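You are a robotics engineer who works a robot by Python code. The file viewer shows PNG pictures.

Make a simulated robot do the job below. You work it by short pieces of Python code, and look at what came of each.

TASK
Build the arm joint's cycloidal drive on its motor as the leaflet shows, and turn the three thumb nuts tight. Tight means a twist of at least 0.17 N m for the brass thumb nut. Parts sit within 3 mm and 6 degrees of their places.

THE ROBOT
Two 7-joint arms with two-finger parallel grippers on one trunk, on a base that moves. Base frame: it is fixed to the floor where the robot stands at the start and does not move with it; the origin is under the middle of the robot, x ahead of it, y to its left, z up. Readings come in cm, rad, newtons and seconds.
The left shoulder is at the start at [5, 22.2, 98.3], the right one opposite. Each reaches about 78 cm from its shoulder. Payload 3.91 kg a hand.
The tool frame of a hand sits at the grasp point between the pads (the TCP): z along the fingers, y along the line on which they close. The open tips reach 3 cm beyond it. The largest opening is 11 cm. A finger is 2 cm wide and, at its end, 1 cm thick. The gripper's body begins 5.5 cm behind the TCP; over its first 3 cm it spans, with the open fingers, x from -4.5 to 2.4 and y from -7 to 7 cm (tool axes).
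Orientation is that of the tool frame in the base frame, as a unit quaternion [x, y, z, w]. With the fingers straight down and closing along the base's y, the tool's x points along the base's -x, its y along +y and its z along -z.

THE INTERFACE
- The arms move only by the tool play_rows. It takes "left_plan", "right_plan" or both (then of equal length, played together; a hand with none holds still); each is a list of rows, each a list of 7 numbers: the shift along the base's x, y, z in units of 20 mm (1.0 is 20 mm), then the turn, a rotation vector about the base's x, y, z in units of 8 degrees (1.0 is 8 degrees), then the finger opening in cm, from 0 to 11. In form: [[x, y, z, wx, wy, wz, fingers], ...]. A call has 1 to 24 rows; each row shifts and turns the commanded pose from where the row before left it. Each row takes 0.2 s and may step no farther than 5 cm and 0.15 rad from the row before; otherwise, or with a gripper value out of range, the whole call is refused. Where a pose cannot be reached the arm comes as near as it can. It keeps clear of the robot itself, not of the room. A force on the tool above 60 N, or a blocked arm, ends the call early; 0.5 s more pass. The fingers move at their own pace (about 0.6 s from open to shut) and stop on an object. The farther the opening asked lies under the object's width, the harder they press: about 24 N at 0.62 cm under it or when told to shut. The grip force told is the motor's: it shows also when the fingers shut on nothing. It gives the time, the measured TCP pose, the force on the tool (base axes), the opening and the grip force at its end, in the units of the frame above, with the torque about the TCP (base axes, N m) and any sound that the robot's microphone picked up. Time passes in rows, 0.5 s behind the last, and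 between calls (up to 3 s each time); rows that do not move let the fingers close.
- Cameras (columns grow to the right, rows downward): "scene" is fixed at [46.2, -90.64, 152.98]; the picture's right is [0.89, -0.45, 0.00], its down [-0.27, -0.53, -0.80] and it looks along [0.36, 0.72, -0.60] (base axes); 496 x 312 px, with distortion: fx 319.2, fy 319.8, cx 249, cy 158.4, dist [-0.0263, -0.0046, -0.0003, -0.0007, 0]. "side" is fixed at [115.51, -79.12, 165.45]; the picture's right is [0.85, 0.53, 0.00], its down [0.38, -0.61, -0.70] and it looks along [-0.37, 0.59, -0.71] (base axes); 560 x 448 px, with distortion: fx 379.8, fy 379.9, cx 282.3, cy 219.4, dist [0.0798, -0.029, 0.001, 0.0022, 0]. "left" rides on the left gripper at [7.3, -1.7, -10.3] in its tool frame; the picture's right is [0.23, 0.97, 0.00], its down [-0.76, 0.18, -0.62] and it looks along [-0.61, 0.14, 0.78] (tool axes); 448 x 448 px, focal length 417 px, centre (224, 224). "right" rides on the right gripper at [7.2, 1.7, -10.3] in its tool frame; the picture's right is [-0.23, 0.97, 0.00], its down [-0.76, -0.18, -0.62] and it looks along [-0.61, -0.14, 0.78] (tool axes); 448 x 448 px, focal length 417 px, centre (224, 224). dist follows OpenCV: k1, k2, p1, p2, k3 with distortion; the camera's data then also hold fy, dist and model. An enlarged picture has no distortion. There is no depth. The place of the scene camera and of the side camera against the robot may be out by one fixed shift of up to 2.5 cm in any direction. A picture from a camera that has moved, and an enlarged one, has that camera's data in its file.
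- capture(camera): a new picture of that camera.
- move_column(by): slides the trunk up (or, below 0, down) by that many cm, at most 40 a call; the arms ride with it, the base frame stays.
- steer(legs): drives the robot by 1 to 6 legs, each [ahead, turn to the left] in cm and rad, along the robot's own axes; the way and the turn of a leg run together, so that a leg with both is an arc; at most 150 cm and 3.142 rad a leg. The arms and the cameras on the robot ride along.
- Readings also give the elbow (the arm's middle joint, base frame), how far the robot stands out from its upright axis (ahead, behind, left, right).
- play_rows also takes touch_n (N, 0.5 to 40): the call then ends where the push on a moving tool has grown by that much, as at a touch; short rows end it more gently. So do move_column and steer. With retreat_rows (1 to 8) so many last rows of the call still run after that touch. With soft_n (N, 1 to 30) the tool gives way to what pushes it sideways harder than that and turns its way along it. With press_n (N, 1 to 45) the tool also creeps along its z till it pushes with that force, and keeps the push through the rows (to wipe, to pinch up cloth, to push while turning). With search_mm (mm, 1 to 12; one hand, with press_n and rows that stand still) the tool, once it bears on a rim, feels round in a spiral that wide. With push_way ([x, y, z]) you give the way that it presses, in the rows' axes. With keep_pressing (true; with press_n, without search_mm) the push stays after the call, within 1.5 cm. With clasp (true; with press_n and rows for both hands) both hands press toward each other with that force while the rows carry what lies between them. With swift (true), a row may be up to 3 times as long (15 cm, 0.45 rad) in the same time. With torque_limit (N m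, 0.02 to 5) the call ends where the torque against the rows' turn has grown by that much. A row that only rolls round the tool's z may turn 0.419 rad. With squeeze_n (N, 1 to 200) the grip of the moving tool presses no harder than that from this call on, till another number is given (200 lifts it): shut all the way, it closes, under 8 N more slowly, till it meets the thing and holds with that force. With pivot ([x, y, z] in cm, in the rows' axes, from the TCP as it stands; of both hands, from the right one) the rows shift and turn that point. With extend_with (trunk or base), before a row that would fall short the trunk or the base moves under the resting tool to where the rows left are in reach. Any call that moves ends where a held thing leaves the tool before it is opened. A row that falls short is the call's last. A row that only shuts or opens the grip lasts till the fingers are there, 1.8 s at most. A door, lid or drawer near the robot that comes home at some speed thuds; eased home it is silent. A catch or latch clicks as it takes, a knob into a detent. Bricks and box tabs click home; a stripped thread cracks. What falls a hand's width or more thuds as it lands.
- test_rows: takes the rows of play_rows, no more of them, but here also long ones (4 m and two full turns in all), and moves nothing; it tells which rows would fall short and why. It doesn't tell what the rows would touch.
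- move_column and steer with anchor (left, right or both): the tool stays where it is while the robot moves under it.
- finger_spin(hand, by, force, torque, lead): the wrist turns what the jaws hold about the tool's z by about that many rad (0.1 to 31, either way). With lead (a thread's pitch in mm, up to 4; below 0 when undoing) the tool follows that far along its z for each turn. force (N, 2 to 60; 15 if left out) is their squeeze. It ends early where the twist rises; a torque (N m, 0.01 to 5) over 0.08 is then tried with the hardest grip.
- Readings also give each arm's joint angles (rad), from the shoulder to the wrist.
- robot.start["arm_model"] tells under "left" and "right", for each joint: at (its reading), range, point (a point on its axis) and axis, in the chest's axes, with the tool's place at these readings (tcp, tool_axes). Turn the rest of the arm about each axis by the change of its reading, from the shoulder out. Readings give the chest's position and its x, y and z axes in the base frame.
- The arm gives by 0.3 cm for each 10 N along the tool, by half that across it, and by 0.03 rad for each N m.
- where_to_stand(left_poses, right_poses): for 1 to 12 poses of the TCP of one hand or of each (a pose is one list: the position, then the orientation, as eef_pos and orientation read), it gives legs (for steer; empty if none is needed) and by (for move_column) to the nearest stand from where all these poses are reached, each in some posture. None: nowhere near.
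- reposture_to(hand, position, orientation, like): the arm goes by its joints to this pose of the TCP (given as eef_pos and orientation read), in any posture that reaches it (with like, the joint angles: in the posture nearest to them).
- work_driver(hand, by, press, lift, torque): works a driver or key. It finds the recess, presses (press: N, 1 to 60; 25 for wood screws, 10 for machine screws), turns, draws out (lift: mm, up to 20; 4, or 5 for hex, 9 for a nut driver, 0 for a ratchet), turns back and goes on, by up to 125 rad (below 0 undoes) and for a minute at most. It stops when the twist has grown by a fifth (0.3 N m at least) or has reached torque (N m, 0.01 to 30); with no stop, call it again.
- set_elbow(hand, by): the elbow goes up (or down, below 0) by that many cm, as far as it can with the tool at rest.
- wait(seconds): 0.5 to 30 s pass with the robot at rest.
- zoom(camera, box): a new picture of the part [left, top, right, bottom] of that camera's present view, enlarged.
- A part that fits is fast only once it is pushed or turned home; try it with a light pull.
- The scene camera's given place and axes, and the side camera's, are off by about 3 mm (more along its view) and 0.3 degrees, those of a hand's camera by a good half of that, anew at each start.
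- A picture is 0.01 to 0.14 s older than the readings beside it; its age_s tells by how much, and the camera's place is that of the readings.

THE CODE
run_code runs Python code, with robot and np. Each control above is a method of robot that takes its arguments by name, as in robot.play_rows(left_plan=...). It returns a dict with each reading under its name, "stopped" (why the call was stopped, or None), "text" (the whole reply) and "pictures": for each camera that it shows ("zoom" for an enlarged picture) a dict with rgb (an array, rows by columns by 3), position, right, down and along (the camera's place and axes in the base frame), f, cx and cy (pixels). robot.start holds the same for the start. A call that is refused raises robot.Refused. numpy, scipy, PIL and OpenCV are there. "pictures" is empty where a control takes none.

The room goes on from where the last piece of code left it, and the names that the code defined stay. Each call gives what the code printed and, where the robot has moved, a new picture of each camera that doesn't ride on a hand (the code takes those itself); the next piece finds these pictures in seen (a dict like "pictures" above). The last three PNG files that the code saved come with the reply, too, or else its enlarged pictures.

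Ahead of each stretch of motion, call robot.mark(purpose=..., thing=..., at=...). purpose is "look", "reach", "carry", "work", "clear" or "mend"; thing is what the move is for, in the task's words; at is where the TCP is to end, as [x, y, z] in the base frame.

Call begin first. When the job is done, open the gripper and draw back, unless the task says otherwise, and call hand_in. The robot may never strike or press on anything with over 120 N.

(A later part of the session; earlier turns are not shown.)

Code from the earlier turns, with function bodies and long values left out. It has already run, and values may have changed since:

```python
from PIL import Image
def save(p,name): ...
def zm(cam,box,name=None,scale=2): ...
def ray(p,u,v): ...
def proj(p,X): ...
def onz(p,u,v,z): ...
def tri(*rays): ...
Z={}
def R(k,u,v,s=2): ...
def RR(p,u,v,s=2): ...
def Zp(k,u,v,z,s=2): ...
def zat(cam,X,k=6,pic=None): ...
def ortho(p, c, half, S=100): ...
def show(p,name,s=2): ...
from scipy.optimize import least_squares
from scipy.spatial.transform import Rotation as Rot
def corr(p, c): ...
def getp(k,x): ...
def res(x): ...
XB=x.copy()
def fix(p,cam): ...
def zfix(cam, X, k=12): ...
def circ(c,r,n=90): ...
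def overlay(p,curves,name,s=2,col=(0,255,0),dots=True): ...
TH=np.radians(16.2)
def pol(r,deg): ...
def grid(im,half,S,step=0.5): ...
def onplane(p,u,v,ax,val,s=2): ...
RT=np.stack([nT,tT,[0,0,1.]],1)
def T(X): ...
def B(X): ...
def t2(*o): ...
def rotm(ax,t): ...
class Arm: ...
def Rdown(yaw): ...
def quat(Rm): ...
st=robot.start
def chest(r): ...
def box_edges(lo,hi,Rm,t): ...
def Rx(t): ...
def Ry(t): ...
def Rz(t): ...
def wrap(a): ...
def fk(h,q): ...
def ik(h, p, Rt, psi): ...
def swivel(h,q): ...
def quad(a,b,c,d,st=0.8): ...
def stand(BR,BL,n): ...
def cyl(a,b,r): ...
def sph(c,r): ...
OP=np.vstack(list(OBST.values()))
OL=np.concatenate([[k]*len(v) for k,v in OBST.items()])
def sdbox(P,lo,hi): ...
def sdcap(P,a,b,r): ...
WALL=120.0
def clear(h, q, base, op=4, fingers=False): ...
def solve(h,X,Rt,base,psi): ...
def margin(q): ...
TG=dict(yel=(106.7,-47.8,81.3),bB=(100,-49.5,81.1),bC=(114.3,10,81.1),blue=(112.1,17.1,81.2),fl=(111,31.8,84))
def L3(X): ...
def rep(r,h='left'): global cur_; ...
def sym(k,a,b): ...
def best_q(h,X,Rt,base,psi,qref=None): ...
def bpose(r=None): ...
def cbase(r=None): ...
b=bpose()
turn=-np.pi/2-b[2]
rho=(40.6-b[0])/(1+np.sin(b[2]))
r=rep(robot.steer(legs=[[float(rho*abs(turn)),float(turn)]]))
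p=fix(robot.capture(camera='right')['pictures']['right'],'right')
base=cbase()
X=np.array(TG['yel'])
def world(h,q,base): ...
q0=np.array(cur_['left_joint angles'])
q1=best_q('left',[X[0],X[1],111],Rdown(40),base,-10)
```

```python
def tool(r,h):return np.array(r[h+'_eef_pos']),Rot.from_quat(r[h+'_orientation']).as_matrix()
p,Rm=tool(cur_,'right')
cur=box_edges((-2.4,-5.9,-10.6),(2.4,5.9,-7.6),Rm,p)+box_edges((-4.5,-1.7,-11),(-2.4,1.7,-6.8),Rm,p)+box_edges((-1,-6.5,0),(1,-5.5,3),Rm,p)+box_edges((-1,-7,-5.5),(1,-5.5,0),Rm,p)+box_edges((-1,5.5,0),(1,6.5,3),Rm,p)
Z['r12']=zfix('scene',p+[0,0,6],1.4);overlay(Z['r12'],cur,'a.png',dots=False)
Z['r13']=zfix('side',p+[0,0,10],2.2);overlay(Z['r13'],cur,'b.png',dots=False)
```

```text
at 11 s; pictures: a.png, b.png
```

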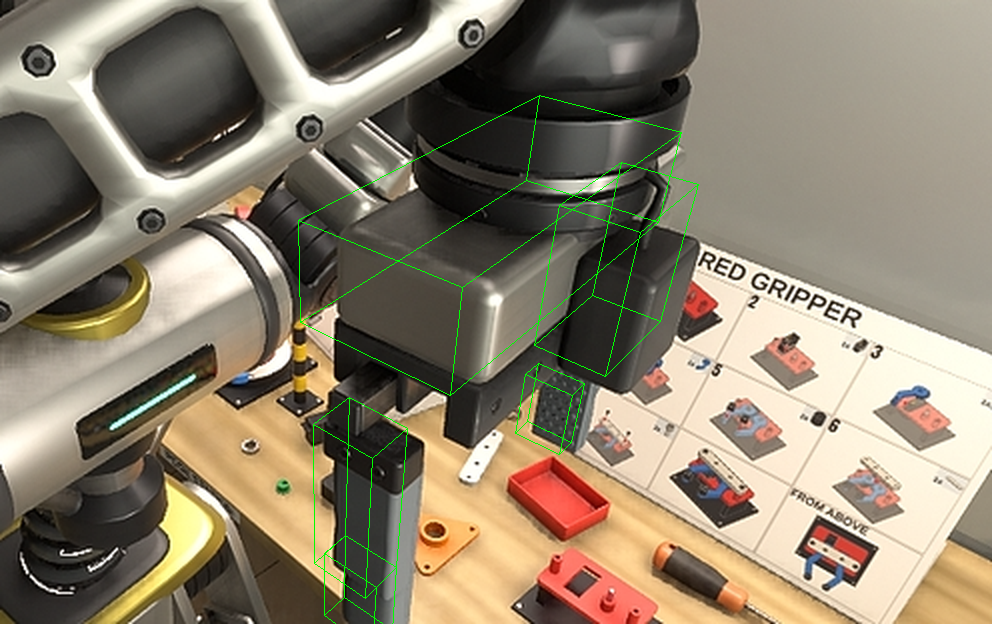

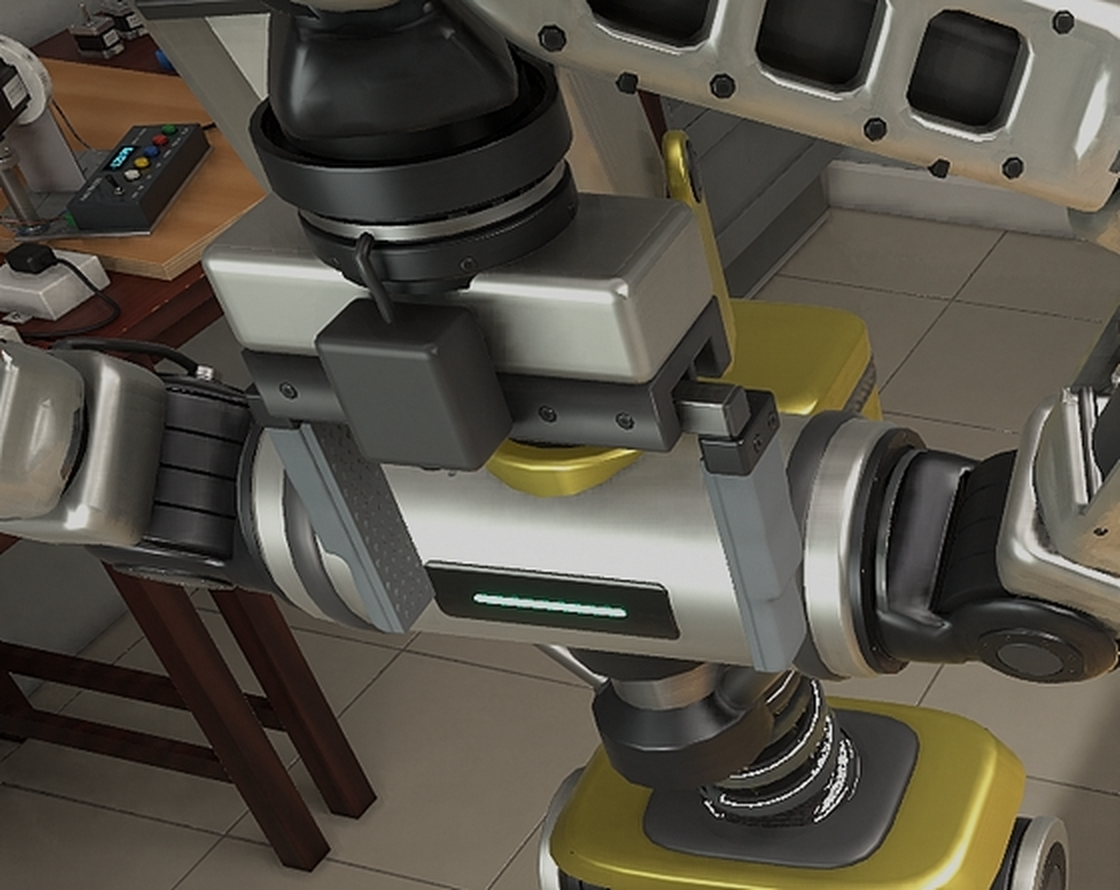

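```python
import itertools
def clear(h,q,base,op=4,fingers=False,full=False):
    f=fk(h,q);Rb=Rz(base[2]);c=np.array([base[0],base[1],base[3]])
    g={k:c+Rb@f[k] for k in 'SEWp'};Rt=Rb@f['R'];Rf=Rb@f['Rf'];sy=-1.7 if h=='left' else 1.7;hl=max(5.2,op/2+1.7)
    lo=np.min([g[k] for k in 'SEWp'],0)-16;hi=np.max([g[k] for k in 'SEWp'],0)+16
    m=np.all((OP>lo)&(OP<hi),1);P=OP[m];Lb=OL[m];o={}
    if len(P):
        Pt=(P-g['p'])@Rt;Pf=(P-g['W'])@Rf
        D=dict(upper=sdcap(P,g['S'],g['E'],5.3),fore0=sdcap(P,g['E'],g['W']+Rf[:,2]*21,4.8),fore=sdbox(Pf,(-3.5,-3.7,0),(3.5,3.7,22)),
          wrist=sdcap(P,g['W']-Rf[:,1]*1.5,g['W']+Rf[:,1]*1.5,3.8),neck=sdcap(P,g['W'],g['p']-Rt[:,2]*12,3.8),hand=np.minimum(sdbox(Pt,(-2.5,-hl,-10.5),(2.5,hl,-5.5)),sdbox(Pt,(-4.6,-1.8,-10.5),(0,1.8,-6.0))),
          cam=sdbox(Pt,(2.6,sy-2.2,-14),(10,sy+2.2,-8.5)))
        if fingers:D['fing']=sdbox(Pt,(-1,-op/2-1.5,-5.5),(1,op/2+1.5,3))
        for k,v in D.items():i=v.argmin();o[k+':'+Lb[i]]=v[i]
    C=np.array(list(itertools.product((-2.5,2.5),(-hl,hl),(-10.5,-5.5)))+list(itertools.product((10,),(sy-2.2,sy+2.2),(-14,-8)))+list(itertools.product((-4.6,),(-1.8,1.8),(-10.5,-6))))@Rt.T+g['p']
    o['hand:wall']=WALL-max(C[:,0].max(),g['W'][0]+4.2)
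    o['elbow:top']=g['E'][2]-5.5-77.9
    if full:return {k:round(float(v),1) for k,v in sorted(o.items(),key=lambda t:t[1])[:4]}
    k=min(o,key=o.get);return float(o[k]),k
for psi in(-20,-10,0):
  for yaw in(35,45):
    o=[]
    for z in(110,108,102,97,92,87,84,81.3):
        sh=np.clip((z-84)/10,0,1)
        q=best_q('left',[X[0]+1.0*sh,X[1]-1.5*sh,z],Rdown(yaw),base,psi)
        o.append('   -   ' if q is None else '%4.1f %s'%clear('left',q,base))
    print(psi,yaw,' | '.join(o),None if q is None else q.round(2))
q0=np.array(cur_['left_joint angles']);HOV=np.array([106.5,-50,108]);q1=best_q('left',HOV,Rdown(42),base,-12);print(q1)
for s in np.linspace(0,1,11):
    q=q0+(q1-q0)*s;w=world('left',q,base);print(w['p'].round(1),w['R'][:,2].round(2),w['E'].round(1),clear('left',q,base,11,True))
```

```text
-20 35  7.3 hand:wall |  7.3 hand:wall |  4.6 hand:J |  3.2 hand:G |  2.0 hand:G |  2.2 hand:G |  2.1 wrist:J |  2.2 cam:G [-0.84  1.98 -1.03  1.38  0.63  0.57 -2.98]
-20 45  6.9 hand:wall |  6.9 hand:wall |  4.7 hand:J |  3.1 hand:G |  1.8 hand:G |  2.5 hand:G |  2.1 wrist:J |  1.2 cam:G [-0.84  1.98 -1.03  1.38  0.63  0.57 -2.81]
-10 35  7.3 hand:wall |  7.3 hand:wall |  4.6 hand:J |  3.2 hand:G |  2.0 hand:G |  2.2 hand:G |  2.2 fore:J |  2.2 cam:G [-0.58  1.93 -1.13  1.38  0.33  0.52 -2.79]
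-10 45  6.9 hand:wall |  6.9 hand:wall |  4.7 hand:J |  3.1 hand:G |  1.8 hand:G |  2.5 hand:G |  2.2 cam:G |  1.2 cam:G [-0.58  1.93 -1.13  1.38  0.33  0.52 -2.62]
0 35  7.3 hand:wall |  7.3 hand:wall |  4.6 hand:J |  3.2 hand:G |  2.0 hand:G |  2.2 hand:G |  1.2 fore:J |  1.2 fore:J [-0.27  1.89 -1.29  1.38  0.    0.5  -2.56]
0 45  6.9 hand:wall |  6.9 hand:wall |  4.7 hand:J |  3.1 hand:G |  1.8 hand:G |  2.5 fore:J |  1.2 fore:J |  1.2 fore:J [-0.27  1.89 -1.29  1.38  0.    0.5  -2.39]
[-0.267  2.553 -1.46   1.518  0.24   1.026 -2.56 ]
[ 58.4 -75.4 136.7] [-0. -0. -1.] [ 77.  -58.3 141.8] (54.1982762067434, 'hand:wall')
[ 61.7 -79.7 130.3] [-0.34  0.22 -0.91] [ 82.6 -62.2 135. ] (47.57037588587394, 'hand:wall')
[ 65.5 -82.2 123. ] [-0.64  0.34 -0.69] [ 86.9 -62.7 127.5] (27.7536327477146, 'upper:J')
[ 69.9 -82.7 115.2] [-0.85  0.29 -0.44] [ 90.  -59.7 121. ] (20.680520621303874, 'upper:J')
[ 75.  -80.8 107.5] [-0.96  0.11 -0.26] [ 91.6 -54.3 117. ] (14.043163058751954, 'upper:J')
[ 80.5 -76.3 100.7] [-0.97 -0.14 -0.21] [ 92.1 -48.2 116.4] (8.537243336058598, 'fore:G')
[ 86.3 -69.7  96. ] [-0.88 -0.36 -0.31] [ 91.4 -43.  119.4] (3.9148570284597604, 'wrist:G')
[ 92.2 -61.9  94.5] [-0.72 -0.46 -0.53] [ 89.8 -40.4 124.8] (3.8228519637982314, 'wrist:G')
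[ 97.7 -54.9  96.6] [-0.5  -0.41 -0.76] [ 87.5 -41.3 131.3] (1.172505629476581, 'hand:J')
[102.6 -50.4 101.6] [-0.26 -0.24 -0.94] [ 84.6 -45.9 137. ] (1.4445156656884566, 'hand:J')
[106.5 -50.  108. ] [ 0. -0. -1.] [ 81.1 -53.4 140.3] (1.5934512334411781, 'fing:J')
at 11 s; pictures: none, as the robot has not moved
```

```python
from scipy.interpolate import PchipInterpolator
from scipy.spatial.transform import Slerp
def tpose(r=None,h='left'):
    r=r or cur_;return T(r[h+'_eef_pos']),RT.T@Rot.from_quat(r[h+'_orientation']).as_matrix()
CMD={}
def sync(h='left'):
    p,Rm=tpose(h=h);CMD[h]=[p,Rm,CMD.get(h,[0,0,cur_[h+'_gripper_width']])[2]]
sync()
def yawof(Rm):return np.degrees(np.arctan2(-Rm[1,0],-Rm[0,0]))
def plan(way,h='left',vmax=4.0,wmax=0.13,nmin=2,ease=True):
    # way: list of (p,R,opening) in bench coordinates; returns poses per row
    W=[tuple(CMD[h])]+[(np.array(p,float),Rm,o) for p,Rm,o in way]
    d=[max(np.linalg.norm(b[0]-a[0])/vmax,Rot.from_matrix(b[1]@a[1].T).magnitude()/wmax,1e-3) for a,b in zip(W,W[1:])]
    s=np.r_[0,np.cumsum(d)];Pp=PchipInterpolator(s,np.array([w[0] for w in W]));Sl=Slerp(s,Rot.from_matrix([w[1] for w in W]))
    n=max(nmin,int(np.ceil(s[-1]))+(2 if ease and s[-1]>1.5 else 0))
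    while True:
        v=np.ones(n)
        if ease and n>=4:v[0]=v[-1]=.4;v[1]=v[-2]=.8
        t=np.minimum(np.cumsum(v)/v.sum()*s[-1],s[-1])
        o=[(Pp(x),Sl(x).as_matrix(),float(np.interp(x,s,[w[2] for w in W]))) for x in t];A=[W[0]]+o
        if all(np.linalg.norm(b[0]-a[0])<4.9 and Rot.from_matrix(b[1]@a[1].T).magnitude()<.148 for a,b in zip(A,A[1:])):return o
        n+=1
def torows(poses,h='left'):
    A=[tuple(CMD[h])]+list(poses);rows=[]
    for a,b in zip(A,A[1:]):
        rows.append([float(v) for v in np.r_[RT@(b[0]-a[0])/2,RT@Rot.from_matrix(b[1]@a[1].T).as_rotvec()/np.radians(8),b[2]]])
    return rows
def play(poses,h='left',**kw):
    for i in range(0,len(poses),24):
        ch=poses[i:i+24];r=robot.play_rows(**{h+'_plan':torows(ch,h)},**kw);CMD[h]=list(ch[-1]);rep(r,h)
        ex=[l for l in r['text'].split('\n') if not l.startswith(('clock','left_','right_','trunk','robot x','stands','chest','stops so'))]
        if ex:print('   ',ex)
        if r['stopped']:sync(h);break
    return r
ps=plan([((84,-68,124),Rdown(-25),6),((103,-52,110),Rdown(38),3.5)])
print(len(ps));t=robot.test_rows(left_plan=torows(ps));print(t)
qq=np.array(cur_['left_joint angles'])
for p,Rm,o in ps[::2]:
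    print(p.round(1),[None if best_q('left',p,Rm,base,s,qq) is None else round(clear('left',best_q('left',p,Rm,base,s,qq),base,o,True)[0],1) for s in(0,30,60,90,120)],best_q('left',p,Rm,base,60,qq))
```

```text
19
{'stopped': None, 'text': 'left hand would fall short: row 6, 7, 8, 9, 10, 11, 12, 13, 14, 15, 16, 17, 18, 19 (row 6: joint 1, 6 at its end (1 is at the shoulder); short by 3.6 cm and 0.122 rad; another posture of the arm reaches the last pose; with extend_with the robot looks for a place from which the rows are in reach)', 'left hand would fall short': 'row 6, 7, 8, 9, 10, 11, 12, 13, 14, 15, 16, 17, 18, 19 (row 6: joint 1, 6 at its end (1 is at the shoulder); short by 3.6 cm and 0.122 rad; another posture of the arm reaches the last pose; with extend_with the robot looks for a place from which the rows are in reach)', 'pictures': {}}
[ 59.8 -75.2 136.2] [None, None, 52.8, None, None] [ 2.816  0.56  -1.983  1.483 -0.569  1.982 -2.174]
[ 65.9 -74.1 133.4] [None, None, None, None, None] None
[ 72.4 -72.4 130.4] [None, None, 41.4, None, None] [ 0.103  2.423  0.464  1.745 -0.59   1.822 -2.152]
[ 78.3 -70.4 127.3] [None, None, 24.3, None, None] [ 0.285  2.43   0.121  1.815 -0.639  1.74  -2.134]
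[ 83.6 -68.2 124.2] [None, None, 23.8, 21.5, None] [ 0.406  2.446 -0.161  1.849 -0.703  1.661 -2.086]
[ 88.5 -65.6 121.1] [None, None, 23.4, 19.7, None] [ 0.492  2.455 -0.402  1.855 -0.774  1.587 -2.014]
[ 93.1 -62.4 118.1] [None, None, 20.0, 17.9, None] [ 0.567  2.454 -0.622  1.834 -0.847  1.521 -1.931]
[ 97.2 -58.7 115. ] [None, None, 14.6, 14.6, None] [ 0.638  2.442 -0.824  1.788 -0.916  1.463 -1.84 ]
[101.  -54.6 111.9] [None, None, 9.3, 9.3, None] [ 0.714  2.422 -1.012  1.717 -0.979  1.413 -1.745]
[103. -52. 110.] [None, 6.3, 6.3, 6.3, None] [ 0.764  2.407 -1.119  1.664 -1.012  1.388 -1.686]
at 11 s; pictures: scene, side
```

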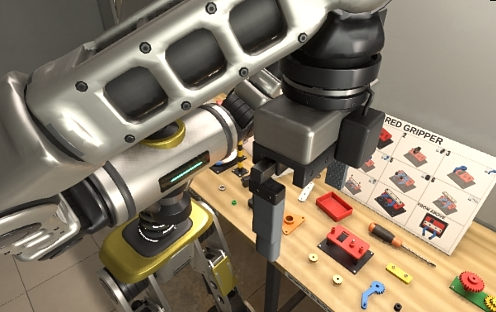

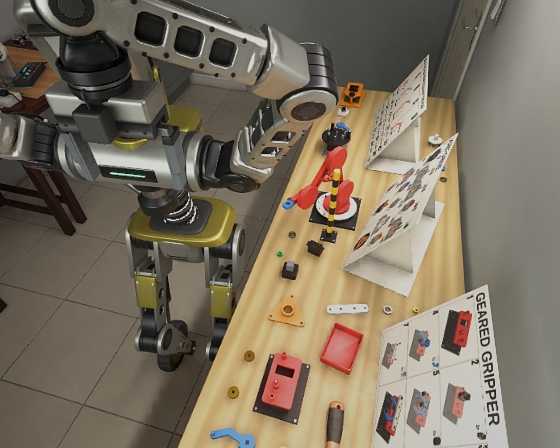

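```python
for way in ([((68,-78,116),Rdown(-55),8),((84,-69,101),Rdown(-5),5),((97,-56,97),Rdown(35),3.5)],
            [((64,-78,112),Rdown(-65),8),((80,-72,97),Rdown(-15),5),((97,-56,95),Rdown(35),3.5)]):
    ps=plan(way);print(len(ps));t=robot.test_rows(left_plan=torows(ps[:24]));print(t['text'])
    # minimum-joint-motion guess of the posture
    qq=np.array(cur_['left_joint angles'])
    for i,(p,Rm,o) in enumerate(ps):
        s0=np.degrees(swivel('left',qq));c=[q for s in np.arange(s0-12,s0+12,1) for q in solve('left',p,Rm,base,np.radians(s))]
        if not c:print('none');break
        qq=min(c,key=lambda q:((q-qq)**2).sum())
        if i%3==0 or i==len(ps)-1:print(p.round(1),qq.round(2),round(np.degrees(swivel('left',qq))),world('left',qq,base)['E'].round(0),clear('left',qq,base,o,True))
```

```text
20
every row is in reach
[ 58.9 -75.9 135.2] [ 2.73  0.57 -1.88  1.5  -0.62  1.98 -2.12] 64 [ 78. -58. 141.] (53.65639152197197, 'hand:wall')
[ 63.1 -77.7 124.5] [ 2.65  0.78 -2.01  1.84 -0.78  1.75 -1.91] 69 [ 83. -58. 137.] (49.995552848491855, 'hand:wall')
[ 68.5 -78.  115.3] [ 2.58  1.   -2.17  2.05 -1.    1.62 -1.72] 75 [ 87. -56. 132.] (27.614806078870803, 'upper:J')
[ 75.1 -75.3 107.6] [ 2.58  1.33 -2.33  2.19 -1.27  1.64 -1.46] 86 [ 91. -51. 124.] (18.129084390870876, 'upper:J')
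[ 82.4 -70.1 101.8] [ 2.52  1.79 -2.28  2.23 -1.57  1.85 -1.35] 105 [ 91. -44. 113.] (7.544544637729669, 'upper:J')
[ 89.5 -64.3  98.7] [ 2.43  2.11 -2.1   2.16 -1.79  1.99 -1.36] 117 [ 88. -38. 106.] (6.235842747749937, 'upper:post')
[ 96.1 -57.1  97.1] [ 2.34  2.3  -1.9   2.01 -1.92  2.02 -1.41] 122 [ 84. -34. 104.] (0.7778570162141349, 'upper:post')
[ 97. -56.  97.] [ 2.32  2.31 -1.87  1.98 -1.93  2.01 -1.41] 122 [ 84. -33. 104.] (0.18273442040100463, 'upper:post')
22
every row is in reach
[ 58.5 -75.8 135. ] [ 2.73  0.56 -1.88  1.51 -0.61  1.97 -2.12] 63 [ 78. -58. 141.] (54.114047687262186, 'hand:wall')
[ 60.2 -77.5 123.3] [ 2.65  0.72 -2.01  1.88 -0.75  1.67 -1.96] 64 [ 82. -59. 138.] (52.871449703932996, 'hand:wall')
[ 63.5 -78.  113.1] [ 2.54  0.87 -2.16  2.11 -0.97  1.47 -1.81] 67 [ 85. -59. 134.] (30.499007102570733, 'upper:J')
[ 68.9 -76.8 104.7] [ 2.49  1.07 -2.38  2.24 -1.23  1.36 -1.53] 71 [ 89. -57. 129.] (25.182710976952272, 'upper:J')
[ 76.7 -73.6  98.3] [ 2.51  1.48 -2.56  2.27 -1.54  1.49 -1.37] 85 [ 92. -49. 120.] (13.428198102200515, 'upper:J')
[ 84.1 -69.3  96.2] [ 2.41  1.89 -2.34  2.21 -1.74  1.74 -1.33] 103 [ 90. -41. 111.] (7.185967948650986, 'upper:J')
[ 91.5 -62.3  95.2] [ 2.3   2.19 -2.08  2.12 -1.86  1.87 -1.36] 113 [ 86. -35. 106.] (3.394487660163507, 'upper:post')
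[ 97. -56.  95.] [ 2.25  2.32 -1.9   1.98 -1.92  1.91 -1.41] 117 [ 83. -32. 105.] (-0.7261083614179933, 'upper:post')
at 11 s; pictures: scene, side
```

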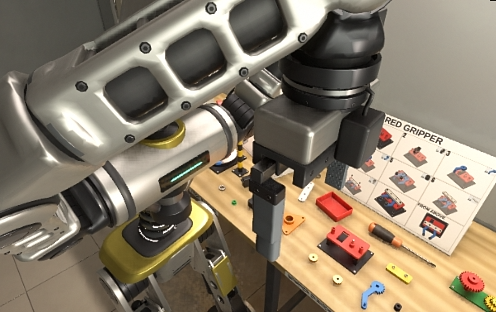

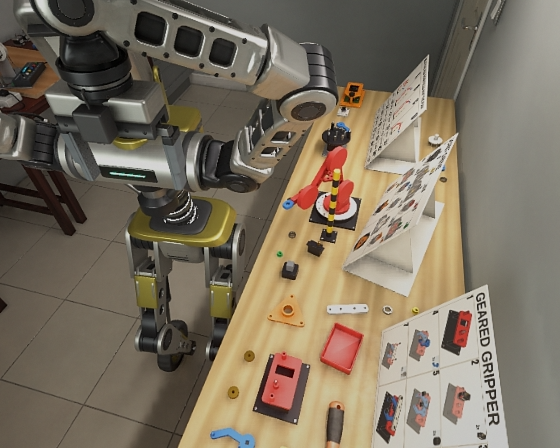

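```python
def jpath(q0,q1,base,n=12,op=11,h='left'):
    W=[world(h,q0+(q1-q0)*s,base) for s in np.linspace(0,1,n+1)];P=np.array([w['p'] for w in W])
    tilt=max(np.degrees(np.arccos(np.clip(-w['R'][2,2],-1,1))) for w in W)
    u=P[-1]-P[0];t=np.clip((P-P[0])@u/max(u@u,1e-6),0,1);dev=np.linalg.norm(P-P[0]-t[:,None]*u,axis=1).max()
    return dict(tilt=tilt,dev=dev,sink=min(P[0,2],P[-1,2])-P[:,2].min(),len=np.linalg.norm(np.diff(P,axis=0),axis=1).sum())
def jclear(q0,q1,base,n=12,op=11,h='left'):return min(clear(h,q0+(q1-q0)*s,base,op,True) for s in np.linspace(0,1,n+1))
q0=np.array(cur_['left_joint angles']);PRE=np.array([103,-51,93]);qe=best_q('left',PRE,Rdown(36),base,-10);print(qe,clear('left',qe,base,11,True,True),jpath(q0,qe,base),jclear(q0,qe,base))
from scipy.optimize import minimize
def cost(qm):
    a,b=jpath(q0,qm,base,8),jpath(qm,qe,base,8)
    return max(a['tilt'],b['tilt'])+a['len']+b['len']+5*max(a['sink']-1,0)+5*max(b['sink']-1,0)+8*(np.abs(qm-q0).max()+np.abs(qm-qe).max())+100*max(0,.1-margin(qm))
o=minimize(cost,np.array([1.4,1.7,-1.3,1.8,-1.2,1.5,-1.8]),method='Powell',options=dict(maxfev=2500));qm=o.x
print(qm,jpath(q0,qm,base),jpath(qm,qe,base),jclear(q0,qm,base),jclear(qm,qe,base,op=4));w=world('left',qm,base);print(w['p'],w['R'][:,2],yawof(w['R']),np.degrees(swivel('left',qm)))
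```

```text
[-0.375  2.33  -1.3    1.725  0.321  0.578 -2.715] {'fing:G': -0.7, 'hand:J': 1.0, 'neck:J': 4.3, 'wrist:J': 6.2} {'tilt': np.float64(80.16102978664641), 'dev': np.float64(23.659883914120332), 'sink': np.float64(4.616287847482795), 'len': np.float64(88.31904806794684)} (-0.6526765083941921, 'fing:G')
[ 1.407  1.986 -1.447  1.737 -1.461  1.474 -1.754] {'tilt': np.float64(23.950902303801485), 'dev': np.float64(14.07985630250677), 'sink': np.float64(0.0), 'len': np.float64(66.54087711773336)} {'tilt': np.float64(23.846924124734446), 'dev': np.float64(6.809671452596091), 'sink': np.float64(0.0), 'len': np.float64(20.235048501823933)} (6.039350201005485, 'fing:G') (2.1556894515839975, 'fing:G')
[100.596 -63.458  99.55 ] [-0.024 -0.074 -0.997] 10.524825489011075 86.18725461656703
at 11 s; pictures: none, as the robot has not moved
```

```python
MID=np.array([97,-62,99.]);Rm=Rdown(22)
for s in(60,70,80):
    qm=best_q('left',MID,Rm,base,s,np.array([1.2,2,-1.4,1.8,-1.3,1.3,-1.8]));print(s,qm,jpath(q0,qm,base),jclear(q0,qm,base))
qm=best_q('left',MID,Rm,base,72,np.array([1.2,2,-1.4,1.8,-1.3,1.3,-1.8]))
def repost(p,Rm,q,h='left'):
    r=rep(robot.reposture_to(hand=h,position=[float(v) for v in B(p)],orientation=quat(RT@Rm),like=[float(v) for v in q]),h)
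    CMD[h][0]=np.array(p,float);CMD[h][1]=Rm
    ex=[l for l in r['text'].split('\n') if not l.startswith(('clock','left_','right_','trunk','robot x','stands','chest','stops so'))]
    if ex:print('   ',ex)
    if r['stopped']:sync(h)
    return r
assert jclear(q0,qm,base)[0]>5
r=repost(MID,Rm,qm)
def hand(h='left'):return fix(robot.capture(camera=h)['pictures'][h],h)
p=hand();show(p,'a.png')
```

```text
60 [ 0.709  2.142 -1.115  1.913 -1.247  1.151 -1.498] {'tilt': np.float64(35.40986119490733), 'dev': np.float64(16.221175083207108), 'sink': np.float64(1.1357378167053724), 'len': np.float64(67.98404757111197)} (7.495351384802487, 'fing:G')
70 [ 0.96   2.086 -1.226  1.913 -1.359  1.291 -1.458] {'tilt': np.float64(29.6204035613043), 'dev': np.float64(15.281712461945723), 'sink': np.float64(0.5255500095671977), 'len': np.float64(66.60494608064386)} (7.495351384802503, 'fing:G')
80 [ 1.244  2.048 -1.372  1.913 -1.462  1.434 -1.434] {'tilt': np.float64(23.655798619205438), 'dev': np.float64(14.149247345933128), 'sink': np.float64(0.0), 'len': np.float64(65.06441029555268)} (7.4953513848024835, 'fing:G')
t 14.7 stop None | tcp [ 97.07 -61.91  99.03] yaw 22.3 z [ 0.004  0.002 -1.   ] F [-0.6, 0.2, -0.1] M [0.04, 0.01, 0.0] w 11.0 0.1
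   q [ 0.986  2.084 -1.241  1.918 -1.374  1.302 -1.449] sw 71 base [ 39.45 -47.1 ] -83.2 chest [ 39.6  -46.81 117.49] [44.4, 29.3, 59.9, 34.0]
at 15 s; pictures: scene, side, a.png
```

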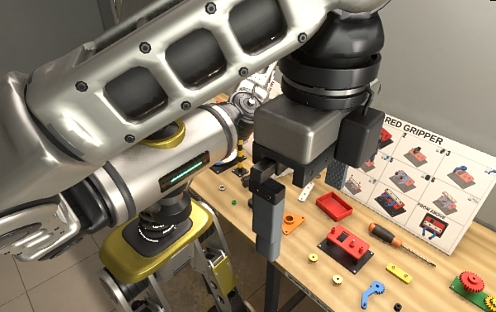

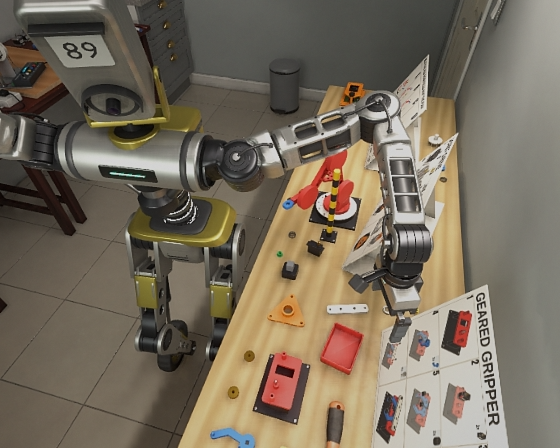

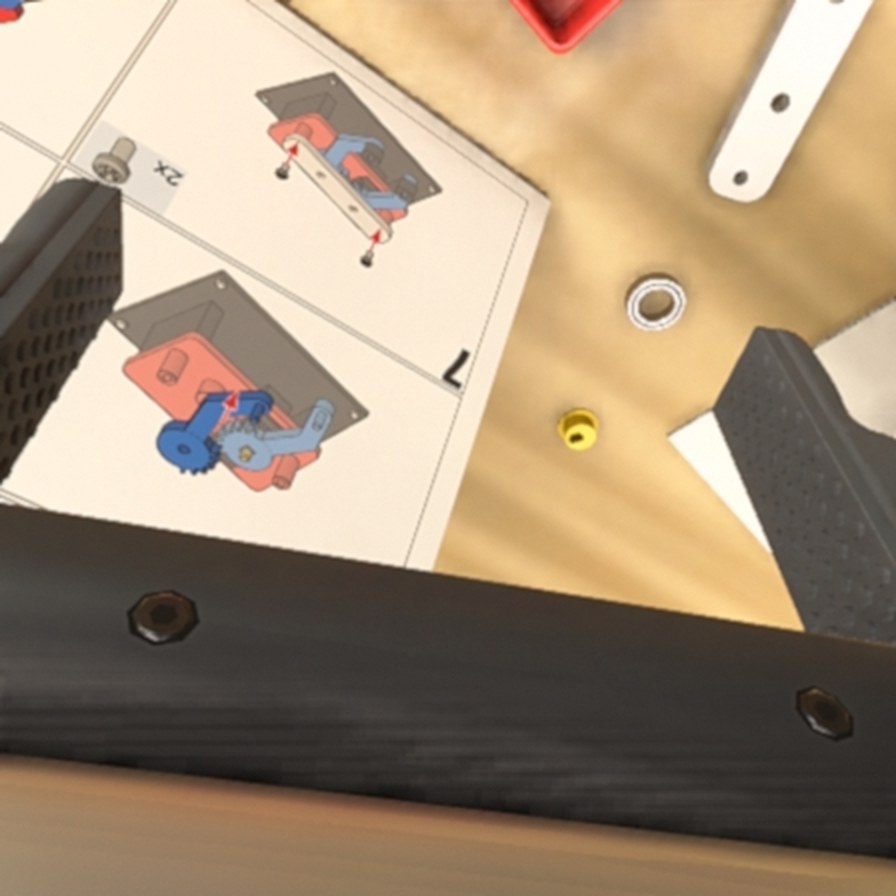

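```python
print(T(onz(p,656/2,304/2,78.6)),T(onz(p,579/2,435/2,78.9)),T(onz(p,549/2,201/2,78.3)),T(onz(p,668/2,435/2,78.2)))
Z['y0']=zfix('left',onz(p,579/2,435/2,78.9),6);Z['bB0']=zfix('left',onz(p,656/2,304/2,78.6),6)
r=rep(robot.set_elbow(hand='left',by=20));print(r['text'].split('\n')[-2:])
pp,Rm=tool(cur_,'left')
cur=box_edges((2.6,-3.9,-14),(10,.5,-8.5),Rm,pp)+box_edges((-2.5,-5.2,-10.5),(2.5,5.2,-5.5),Rm,pp)
Z['r14']=zfix('side',pp+[0,0,10],4);overlay(Z['r14'],cur,'a.png',dots=False);
```

```text
[ 99.872 -49.358  78.6  ] [106.766 -47.621  78.9  ] [ 99.1   -55.685  78.3  ] [104.707 -43.777  78.2  ]
t 17.0 stop None | tcp [ 97.06 -61.94  99.01] yaw 22.1 z [ 0.004  0.004 -1.   ] F [0.0, 1.0, -0.6] M [-0.01, 0.0, -0.02] w 11.0 0.0
   q [-0.171  2.515 -0.979  1.916 -0.319  0.623 -2.136] sw 10 base [ 39.45 -47.1 ] -83.2 chest [ 39.62 -46.79 117.52] [44.4, 29.3, 60.3, 34.0]
['chest axes: [[0.391, -0.9204, 0.0002], [0.9204, 0.391, -0.0001], [0.0, 0.0002, 1.0]]', 'stops so far: 1']
at 17 s; pictures: scene, side, a.png
```

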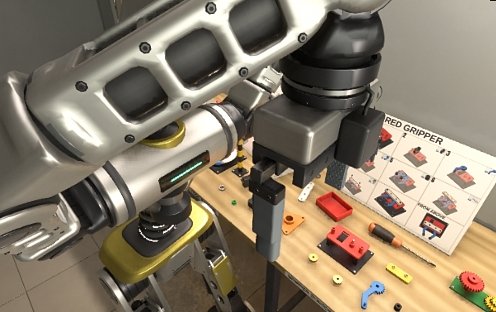

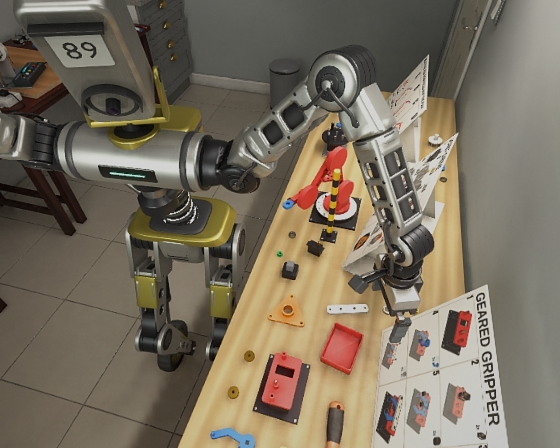

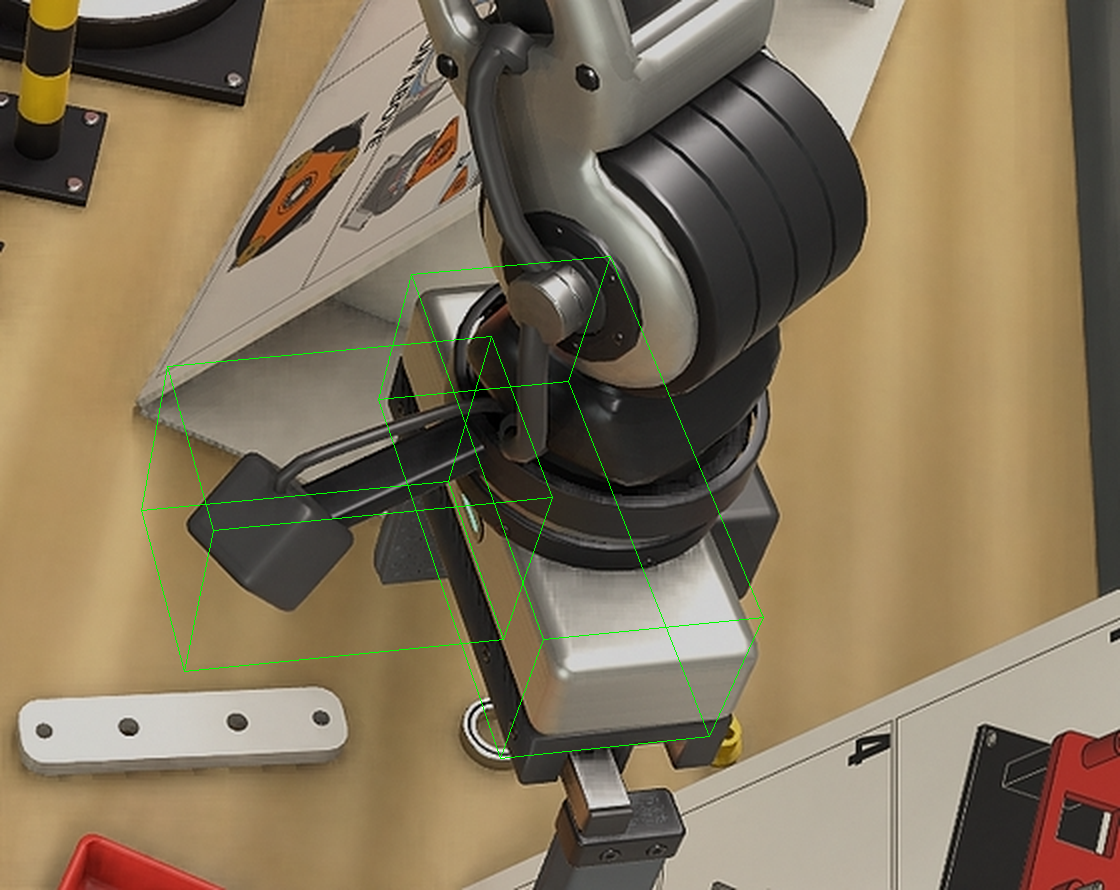

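```python
def pathclear(ps,sw=None,h='left',fing=True):
    base=cbase();qq=np.array(cur_[h+'_joint angles']);o={}
    for s in (sw or (round(np.degrees(swivel(h,qq))),)):
        w=(99,'');mg=9
        for p,Rm,op in ps:
            c=solve(h,p,Rm,base,np.radians(s))
            if not c:mg=-1;continue
            q=min(c,key=lambda q:np.abs(q-qq).sum());w=min(w,clear(h,q,base,op,fing));mg=min(mg,margin(q))
        o[s]=(round(w[0],1),w[1],round(mg,2))
    print(o);return o
CMD['left'][2]=11
ps=plan([((99.5,-55,96),Rdown(32),5),((104.5,-50.3,91),Rdown(36),3.2)],vmax=3)
o=pathclear(ps,(-20,0,10,30,60,90));print(len(ps),robot.test_rows(left_plan=torows(ps))['text'])
if min(v[0] for k,v in o.items() if k<=60)>1.5:
    r=play(ps);p=hand();show(p,'a.png')
```

```text
{-20: (2.1, 'fing:G', 0.02), 0: (2.1, 'fing:G', 0.01), 10: (2.1, 'fing:G', 0.06), 30: (2.1, 'fing:G', 0.2), 60: (2.1, 'fing:G', 0.34), 90: (2.1, 'fing:G', 0.31)}
8 every row is in reach
t 19.5 stop None | tcp [104.49 -50.3   91.07] yaw 35.9 z [-0.004 -0.003 -1.   ] F [-0.6, -0.3, -0.4] M [-0.01, 0.01, 0.01] w 3.22 0.0
   q [ 0.019  2.18  -1.375  1.637 -0.33   0.583 -2.241] sw 10 base [ 39.45 -47.1 ] -83.2 chest [ 39.6  -46.81 117.52] [44.4, 29.3, 69.0, 34.0]
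    ["left joints allow a turn about the tool's z of: [1.222, -6.283]"]
at 20 s; pictures: scene, side, a.png
```

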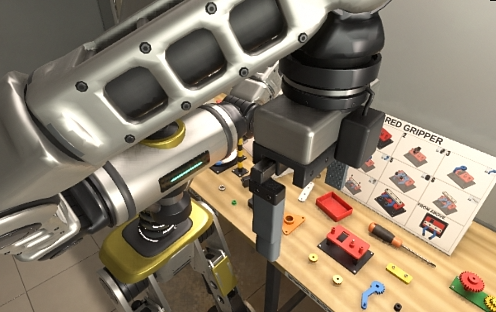

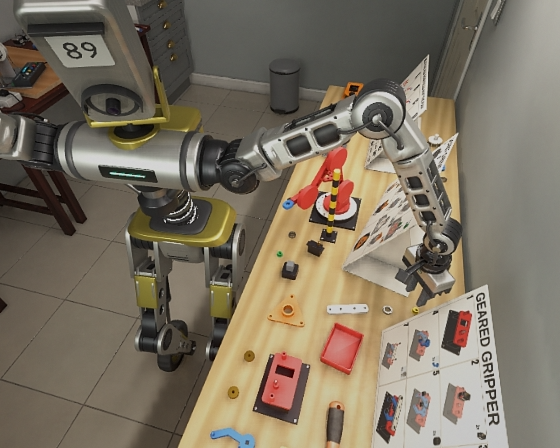

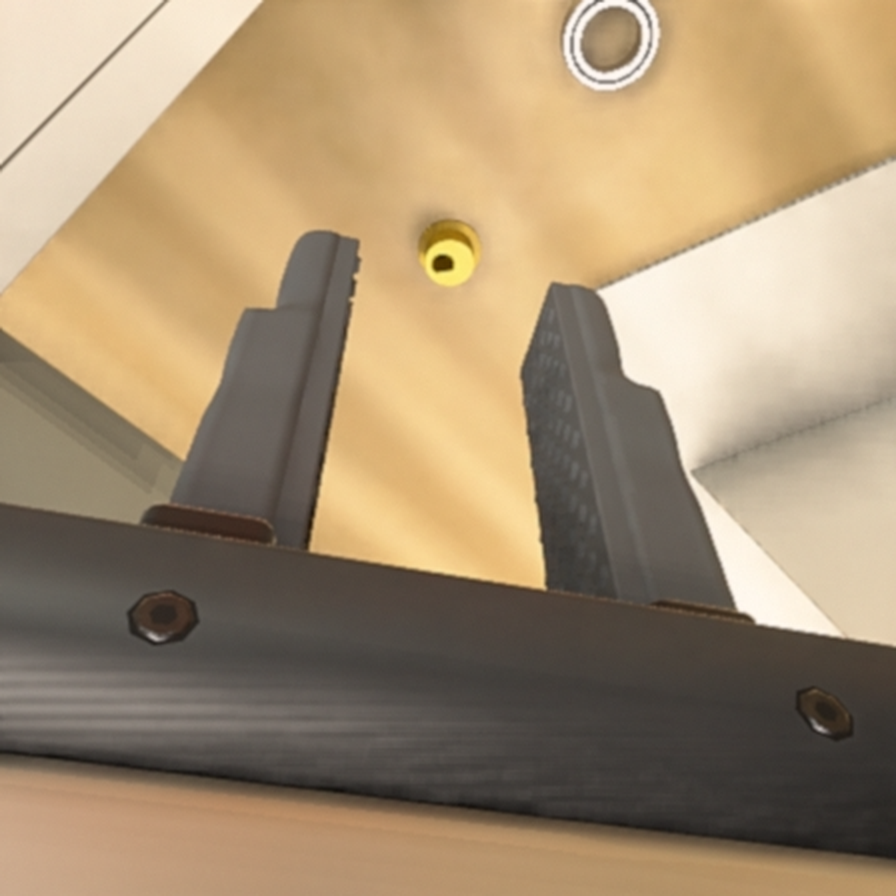

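```python
raw=robot.capture(camera='left');print(raw['text']);pr=raw['pictures']['left']
pp,Rm=tool(cur_,'left');A=np.stack([pr['right'],pr['down'],pr['along']],1)
np.set_printoptions(precision=4);print(Rm.T@(pr['position']-pp),'\n',Rm.T@A,pr['position'],pr['right'])
pp0,Rm0=tool(st,'left');p0=st['pictures']['left'];print(Rm0.T@(p0['position']-pp0),'\n',Rm0.T@np.stack([p0['right'],p0['down'],p0['along']],1));np.set_printoptions(precision=3)
yl=onz(p,449/2,262/2,78.9);print(T(yl))
Z['y1']=zfix('left',yl,6)
Image.fromarray(np.hstack([grid(ortho(Z[k],yl,1.5,200),1.5,200) for k in('y0','y1')])).save('a.png')
Z['f1']=zm('left',[150,100,300,250],'b.png')
```

```text
taken
[  7.2792  -1.6641 -10.2175] 
 [[ 0.2287 -0.7606 -0.6076]
 [ 0.9735  0.1776  0.1441]
 [-0.0017 -0.6245  0.781 ]] [111.24 -25.88 101.32] [-0.9087  0.4175  0.0027]
[  7.32    -1.6707 -10.3467] 
 [[ 0.2296 -0.761  -0.6068]
 [ 0.9733  0.1793  0.1434]
 [-0.0002 -0.6236  0.7818]]
[106.74  -47.533  78.9  ]
at 20 s; pictures: a.png, b.png
```

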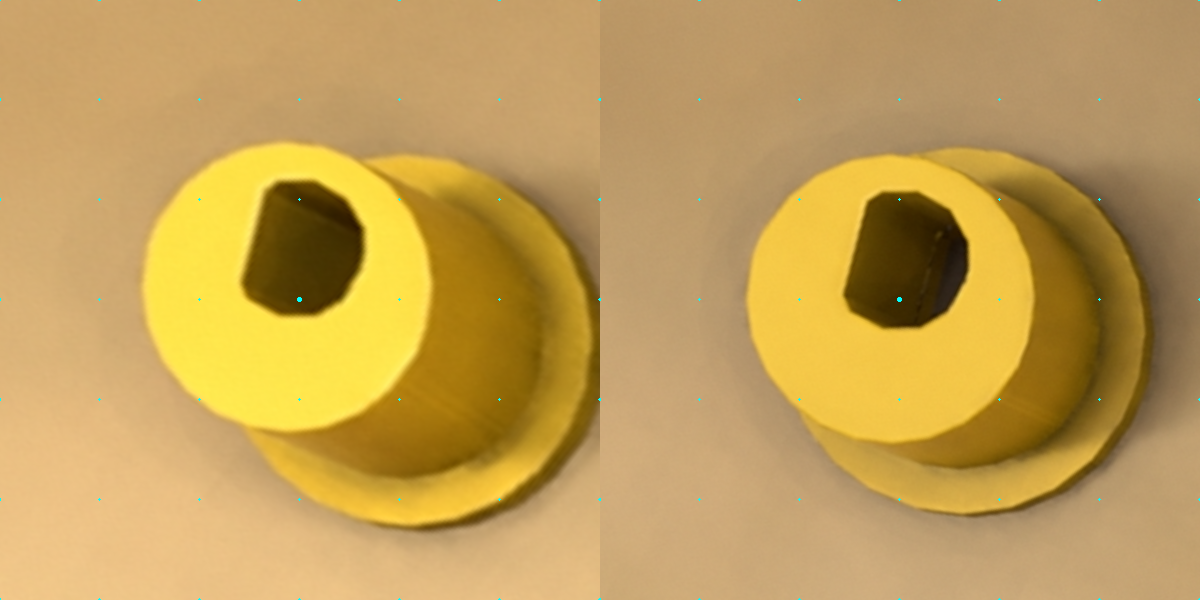

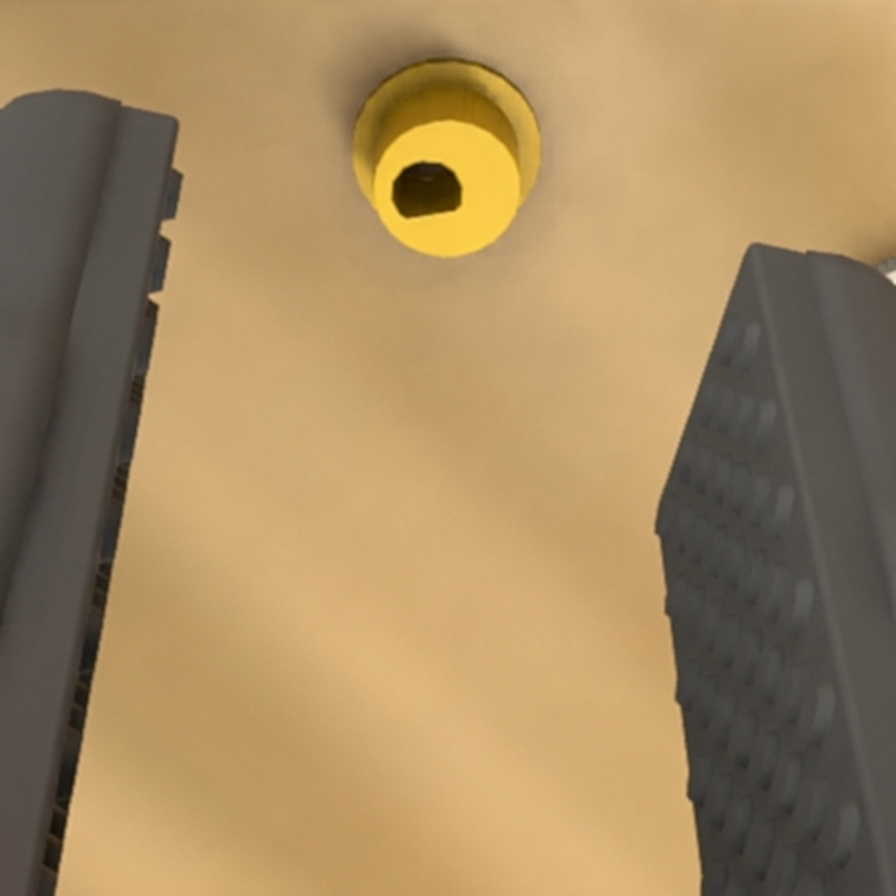

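```python
CN=dict(position=np.array([7.3,-1.68,-10.3]),right=np.array([.2292,.9734,0]),down=np.array([-.7609,.1791,-.6237]),along=np.array([-.6071,.143,.7817]))
def intool(p,c=None):
    q=dict(p);q.update(CN);return corr(q,HC if c is None else c)
FO=[(Z['f1'],(1,-1,3.22),(178,120),1),(Z['f1'],(1,1,3.22),(754,242),1),(Z['f1'],(-1,1,3.22),(655,528),1),
    (Z['h0left'],(1,-1,11),(121,188),.7),(Z['h0left'],(-1,-1,11),(122,291),.7),(Z['h0left'],(1,1,11),(756,327),.7),(Z['h0left'],(-1,1,11),(713,410),.7)]
def rs(x):
    o=[]
    for p_,(sx,sy,w),uv,sg in FO:o+=list((proj(intool(p_,x[:6]),[sx*x[7],sy*(w/2+x[6]),3])*2+.5-uv)/(2*sg))
    return np.r_[o,x[:6]/[.2,.2,.25,.003,.003,.003],(x[6]-.04)/.03,(x[7]-1)/.03]
s_=least_squares(rs,np.r_[np.zeros(6),.04,1]);print(s_.x,s_.fun.round(1));HC=s_.x[:6];print(intool(pr)['position'],XB[12:18])
base=cbase();q0=np.array(cur_['left_joint angles'])
YT=T(onz(Z['y1'],*proj(Z['y1'],yl+[0.01,0.045,0]),78.87));print(YT)
for sw in(-10,-15,-20):
  for yaw in(36,42,48):
    Pq=np.array([YT[0]-.2,YT[1]-.6,86.]);q1=best_q('left',Pq,Rdown(yaw),base,sw,q0);qg=best_q('left',[YT[0],YT[1],81.2],Rdown(yaw),base,sw,q0)
    if q1 is None or qg is None:continue
    print(sw,yaw,q1.round(2),{k:round(float(v),1) for k,v in jpath(q0,q1,base).items()},jclear(q0,q1,base,op=3.2),clear('left',qg,base,3.2,False,True))
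```

```text
[ 0.017  0.003  0.21   0.     0.001 -0.001  0.08   0.994] [ 0.  -0.9 -0.8  1.   0.4 -2.9  0.3 -0.2  0.1  3.   1.6  0.1 -1.   2.7  0.1  0.   0.8  0.1  0.4 -0.4  1.3 -0.2]
[  7.175  -1.633 -10.138] [-0.     0.052  0.14  -0.002 -0.001 -0.001]
[106.772 -47.482  78.87 ]
-10 36 [-0.44  2.06 -1.27  1.47  0.32  0.56 -2.76] {'tilt': 1.3, 'dev': 0.5, 'sink': 0.0, 'len': 5.9} (1.4249898383882111, 'hand:G') {'fore:J': 2.0, 'cam:G': 2.3, 'hand:G': 3.2, 'wrist:J': 3.4}
-10 42 [-0.44  2.06 -1.27  1.47  0.32  0.56 -2.66] {'tilt': 1.3, 'dev': 0.5, 'sink': 0.0, 'len': 5.9} (1.402494378247328, 'hand:G') {'cam:G': 1.6, 'fore:J': 2.0, 'wrist:J': 3.4, 'hand:G': 3.5}
-10 48 [-0.44  2.06 -1.27  1.47  0.32  0.56 -2.55] {'tilt': 1.3, 'dev': 0.5, 'sink': 0.0, 'len': 5.9} (1.303800299035032, 'hand:G') {'cam:G': 1.0, 'fore:J': 2.0, 'wrist:J': 3.4, 'hand:G': 3.9}
-15 36 [-0.56  2.08 -1.23  1.47  0.47  0.59 -2.86] {'tilt': 1.9, 'dev': 0.5, 'sink': 0.0, 'len': 5.9} (1.4411029088339267, 'hand:G') {'cam:G': 2.3, 'fore:J': 2.3, 'hand:G': 3.2, 'wrist:J': 3.3}
-15 42 [-0.56  2.08 -1.23  1.47  0.47  0.59 -2.76] {'tilt': 1.9, 'dev': 0.5, 'sink': 0.0, 'len': 5.9} (1.3996165907452243, 'hand:G') {'cam:G': 1.6, 'fore:J': 2.3, 'wrist:J': 3.3, 'hand:G': 3.5}
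-15 48 [-0.56  2.08 -1.23  1.47  0.47  0.59 -2.65] {'tilt': 1.9, 'dev': 0.5, 'sink': 0.0, 'len': 5.9} (1.323675314920205, 'hand:G') {'cam:G': 1.0, 'fore:J': 2.3, 'wrist:J': 3.3, 'hand:G': 3.9}
-20 36 [-0.67  2.1  -1.2   1.47  0.61  0.62 -2.95] {'tilt': 2.5, 'dev': 0.6, 'sink': 0.0, 'len': 5.9} (1.5002151372217252, 'hand:G') {'cam:G': 2.3, 'fore:J': 2.6, 'hand:G': 3.2, 'wrist:J': 3.2}
-20 42 [-0.67  2.1  -1.2   1.47  0.61  0.62 -2.85] {'tilt': 2.5, 'dev': 0.6, 'sink': 0.0, 'len': 5.9} (1.434064332975143, 'hand:G') {'cam:G': 1.6, 'fore:J': 2.6, 'wrist:J': 3.2, 'hand:G': 3.5}
-20 48 [-0.67  2.1  -1.2   1.47  0.61  0.62 -2.74] {'tilt': 2.5, 'dev': 0.6, 'sink': 0.0, 'len': 5.9} (1.3898067009242585, 'hand:G') {'cam:G': 1.0, 'fore:J': 2.6, 'wrist:J': 3.2, 'hand:G': 3.9}
at 20 s; pictures: none, as the robot has not moved
```

```python
XB[12:18]=HC
def camnow(raw,h='left',r=None):
    # picture with the camera pose averaged from picture data and TCP reading, and mount correction
    r=r or cur_;q=dict(raw)
    if h=='left':
        pp,Rm=tool(r,h);A=np.stack([raw['right'],raw['down'],raw['along']],1);A0=Rm@np.stack([CN['right'],CN['down'],CN['along']],1)
        U,_,V=np.linalg.svd(A+A0);A=U@V;q['right'],q['down'],q['along']=A.T;q['position']=(np.array(raw['position'])+pp+Rm@CN['position'])/2
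    return fix(q,h)
def hand(h='left'):return camnow(robot.capture(camera=h)['pictures'][h],h)
def hz(X,k=6,h='left'):return camnow(zat(h,X,k,pic=hand(h)),h)
Pq=np.array([YT[0]-.1,YT[1]-.3,84.5]);q1=best_q('left',Pq,Rdown(36),base,-10,q0)
r=repost(Pq,Rdown(36),q1)
Z['y2']=hz(yl,6);Z['y2w']=hand();show(Z['y2w'],'a.png')
Image.fromarray(grid(ortho(Z['y2'],B(YT),1.5,200),1.5,200)).save('b.png')
Z['r14']=zfix('side',B(Pq)+[0,0,10],3);show(Z['r14'],'c.png')
```

```text
t 20.9 stop None | tcp [106.82 -47.79  84.53] yaw 35.9 z [-0.     0.002 -1.   ] F [-0.4, 0.1, -0.4] M [-0.02, 0.04, -0.01] w 3.22 0.0
   q [-0.389  1.993 -1.269  1.44   0.218  0.534 -2.7  ] sw -7 base [ 39.45 -47.1 ] -83.2 chest [ 39.59 -46.74 117.89] [44.4, 29.3, 71.3, 34.1]
at 21 s; pictures: scene, side, a.png, b.png, c.png
```

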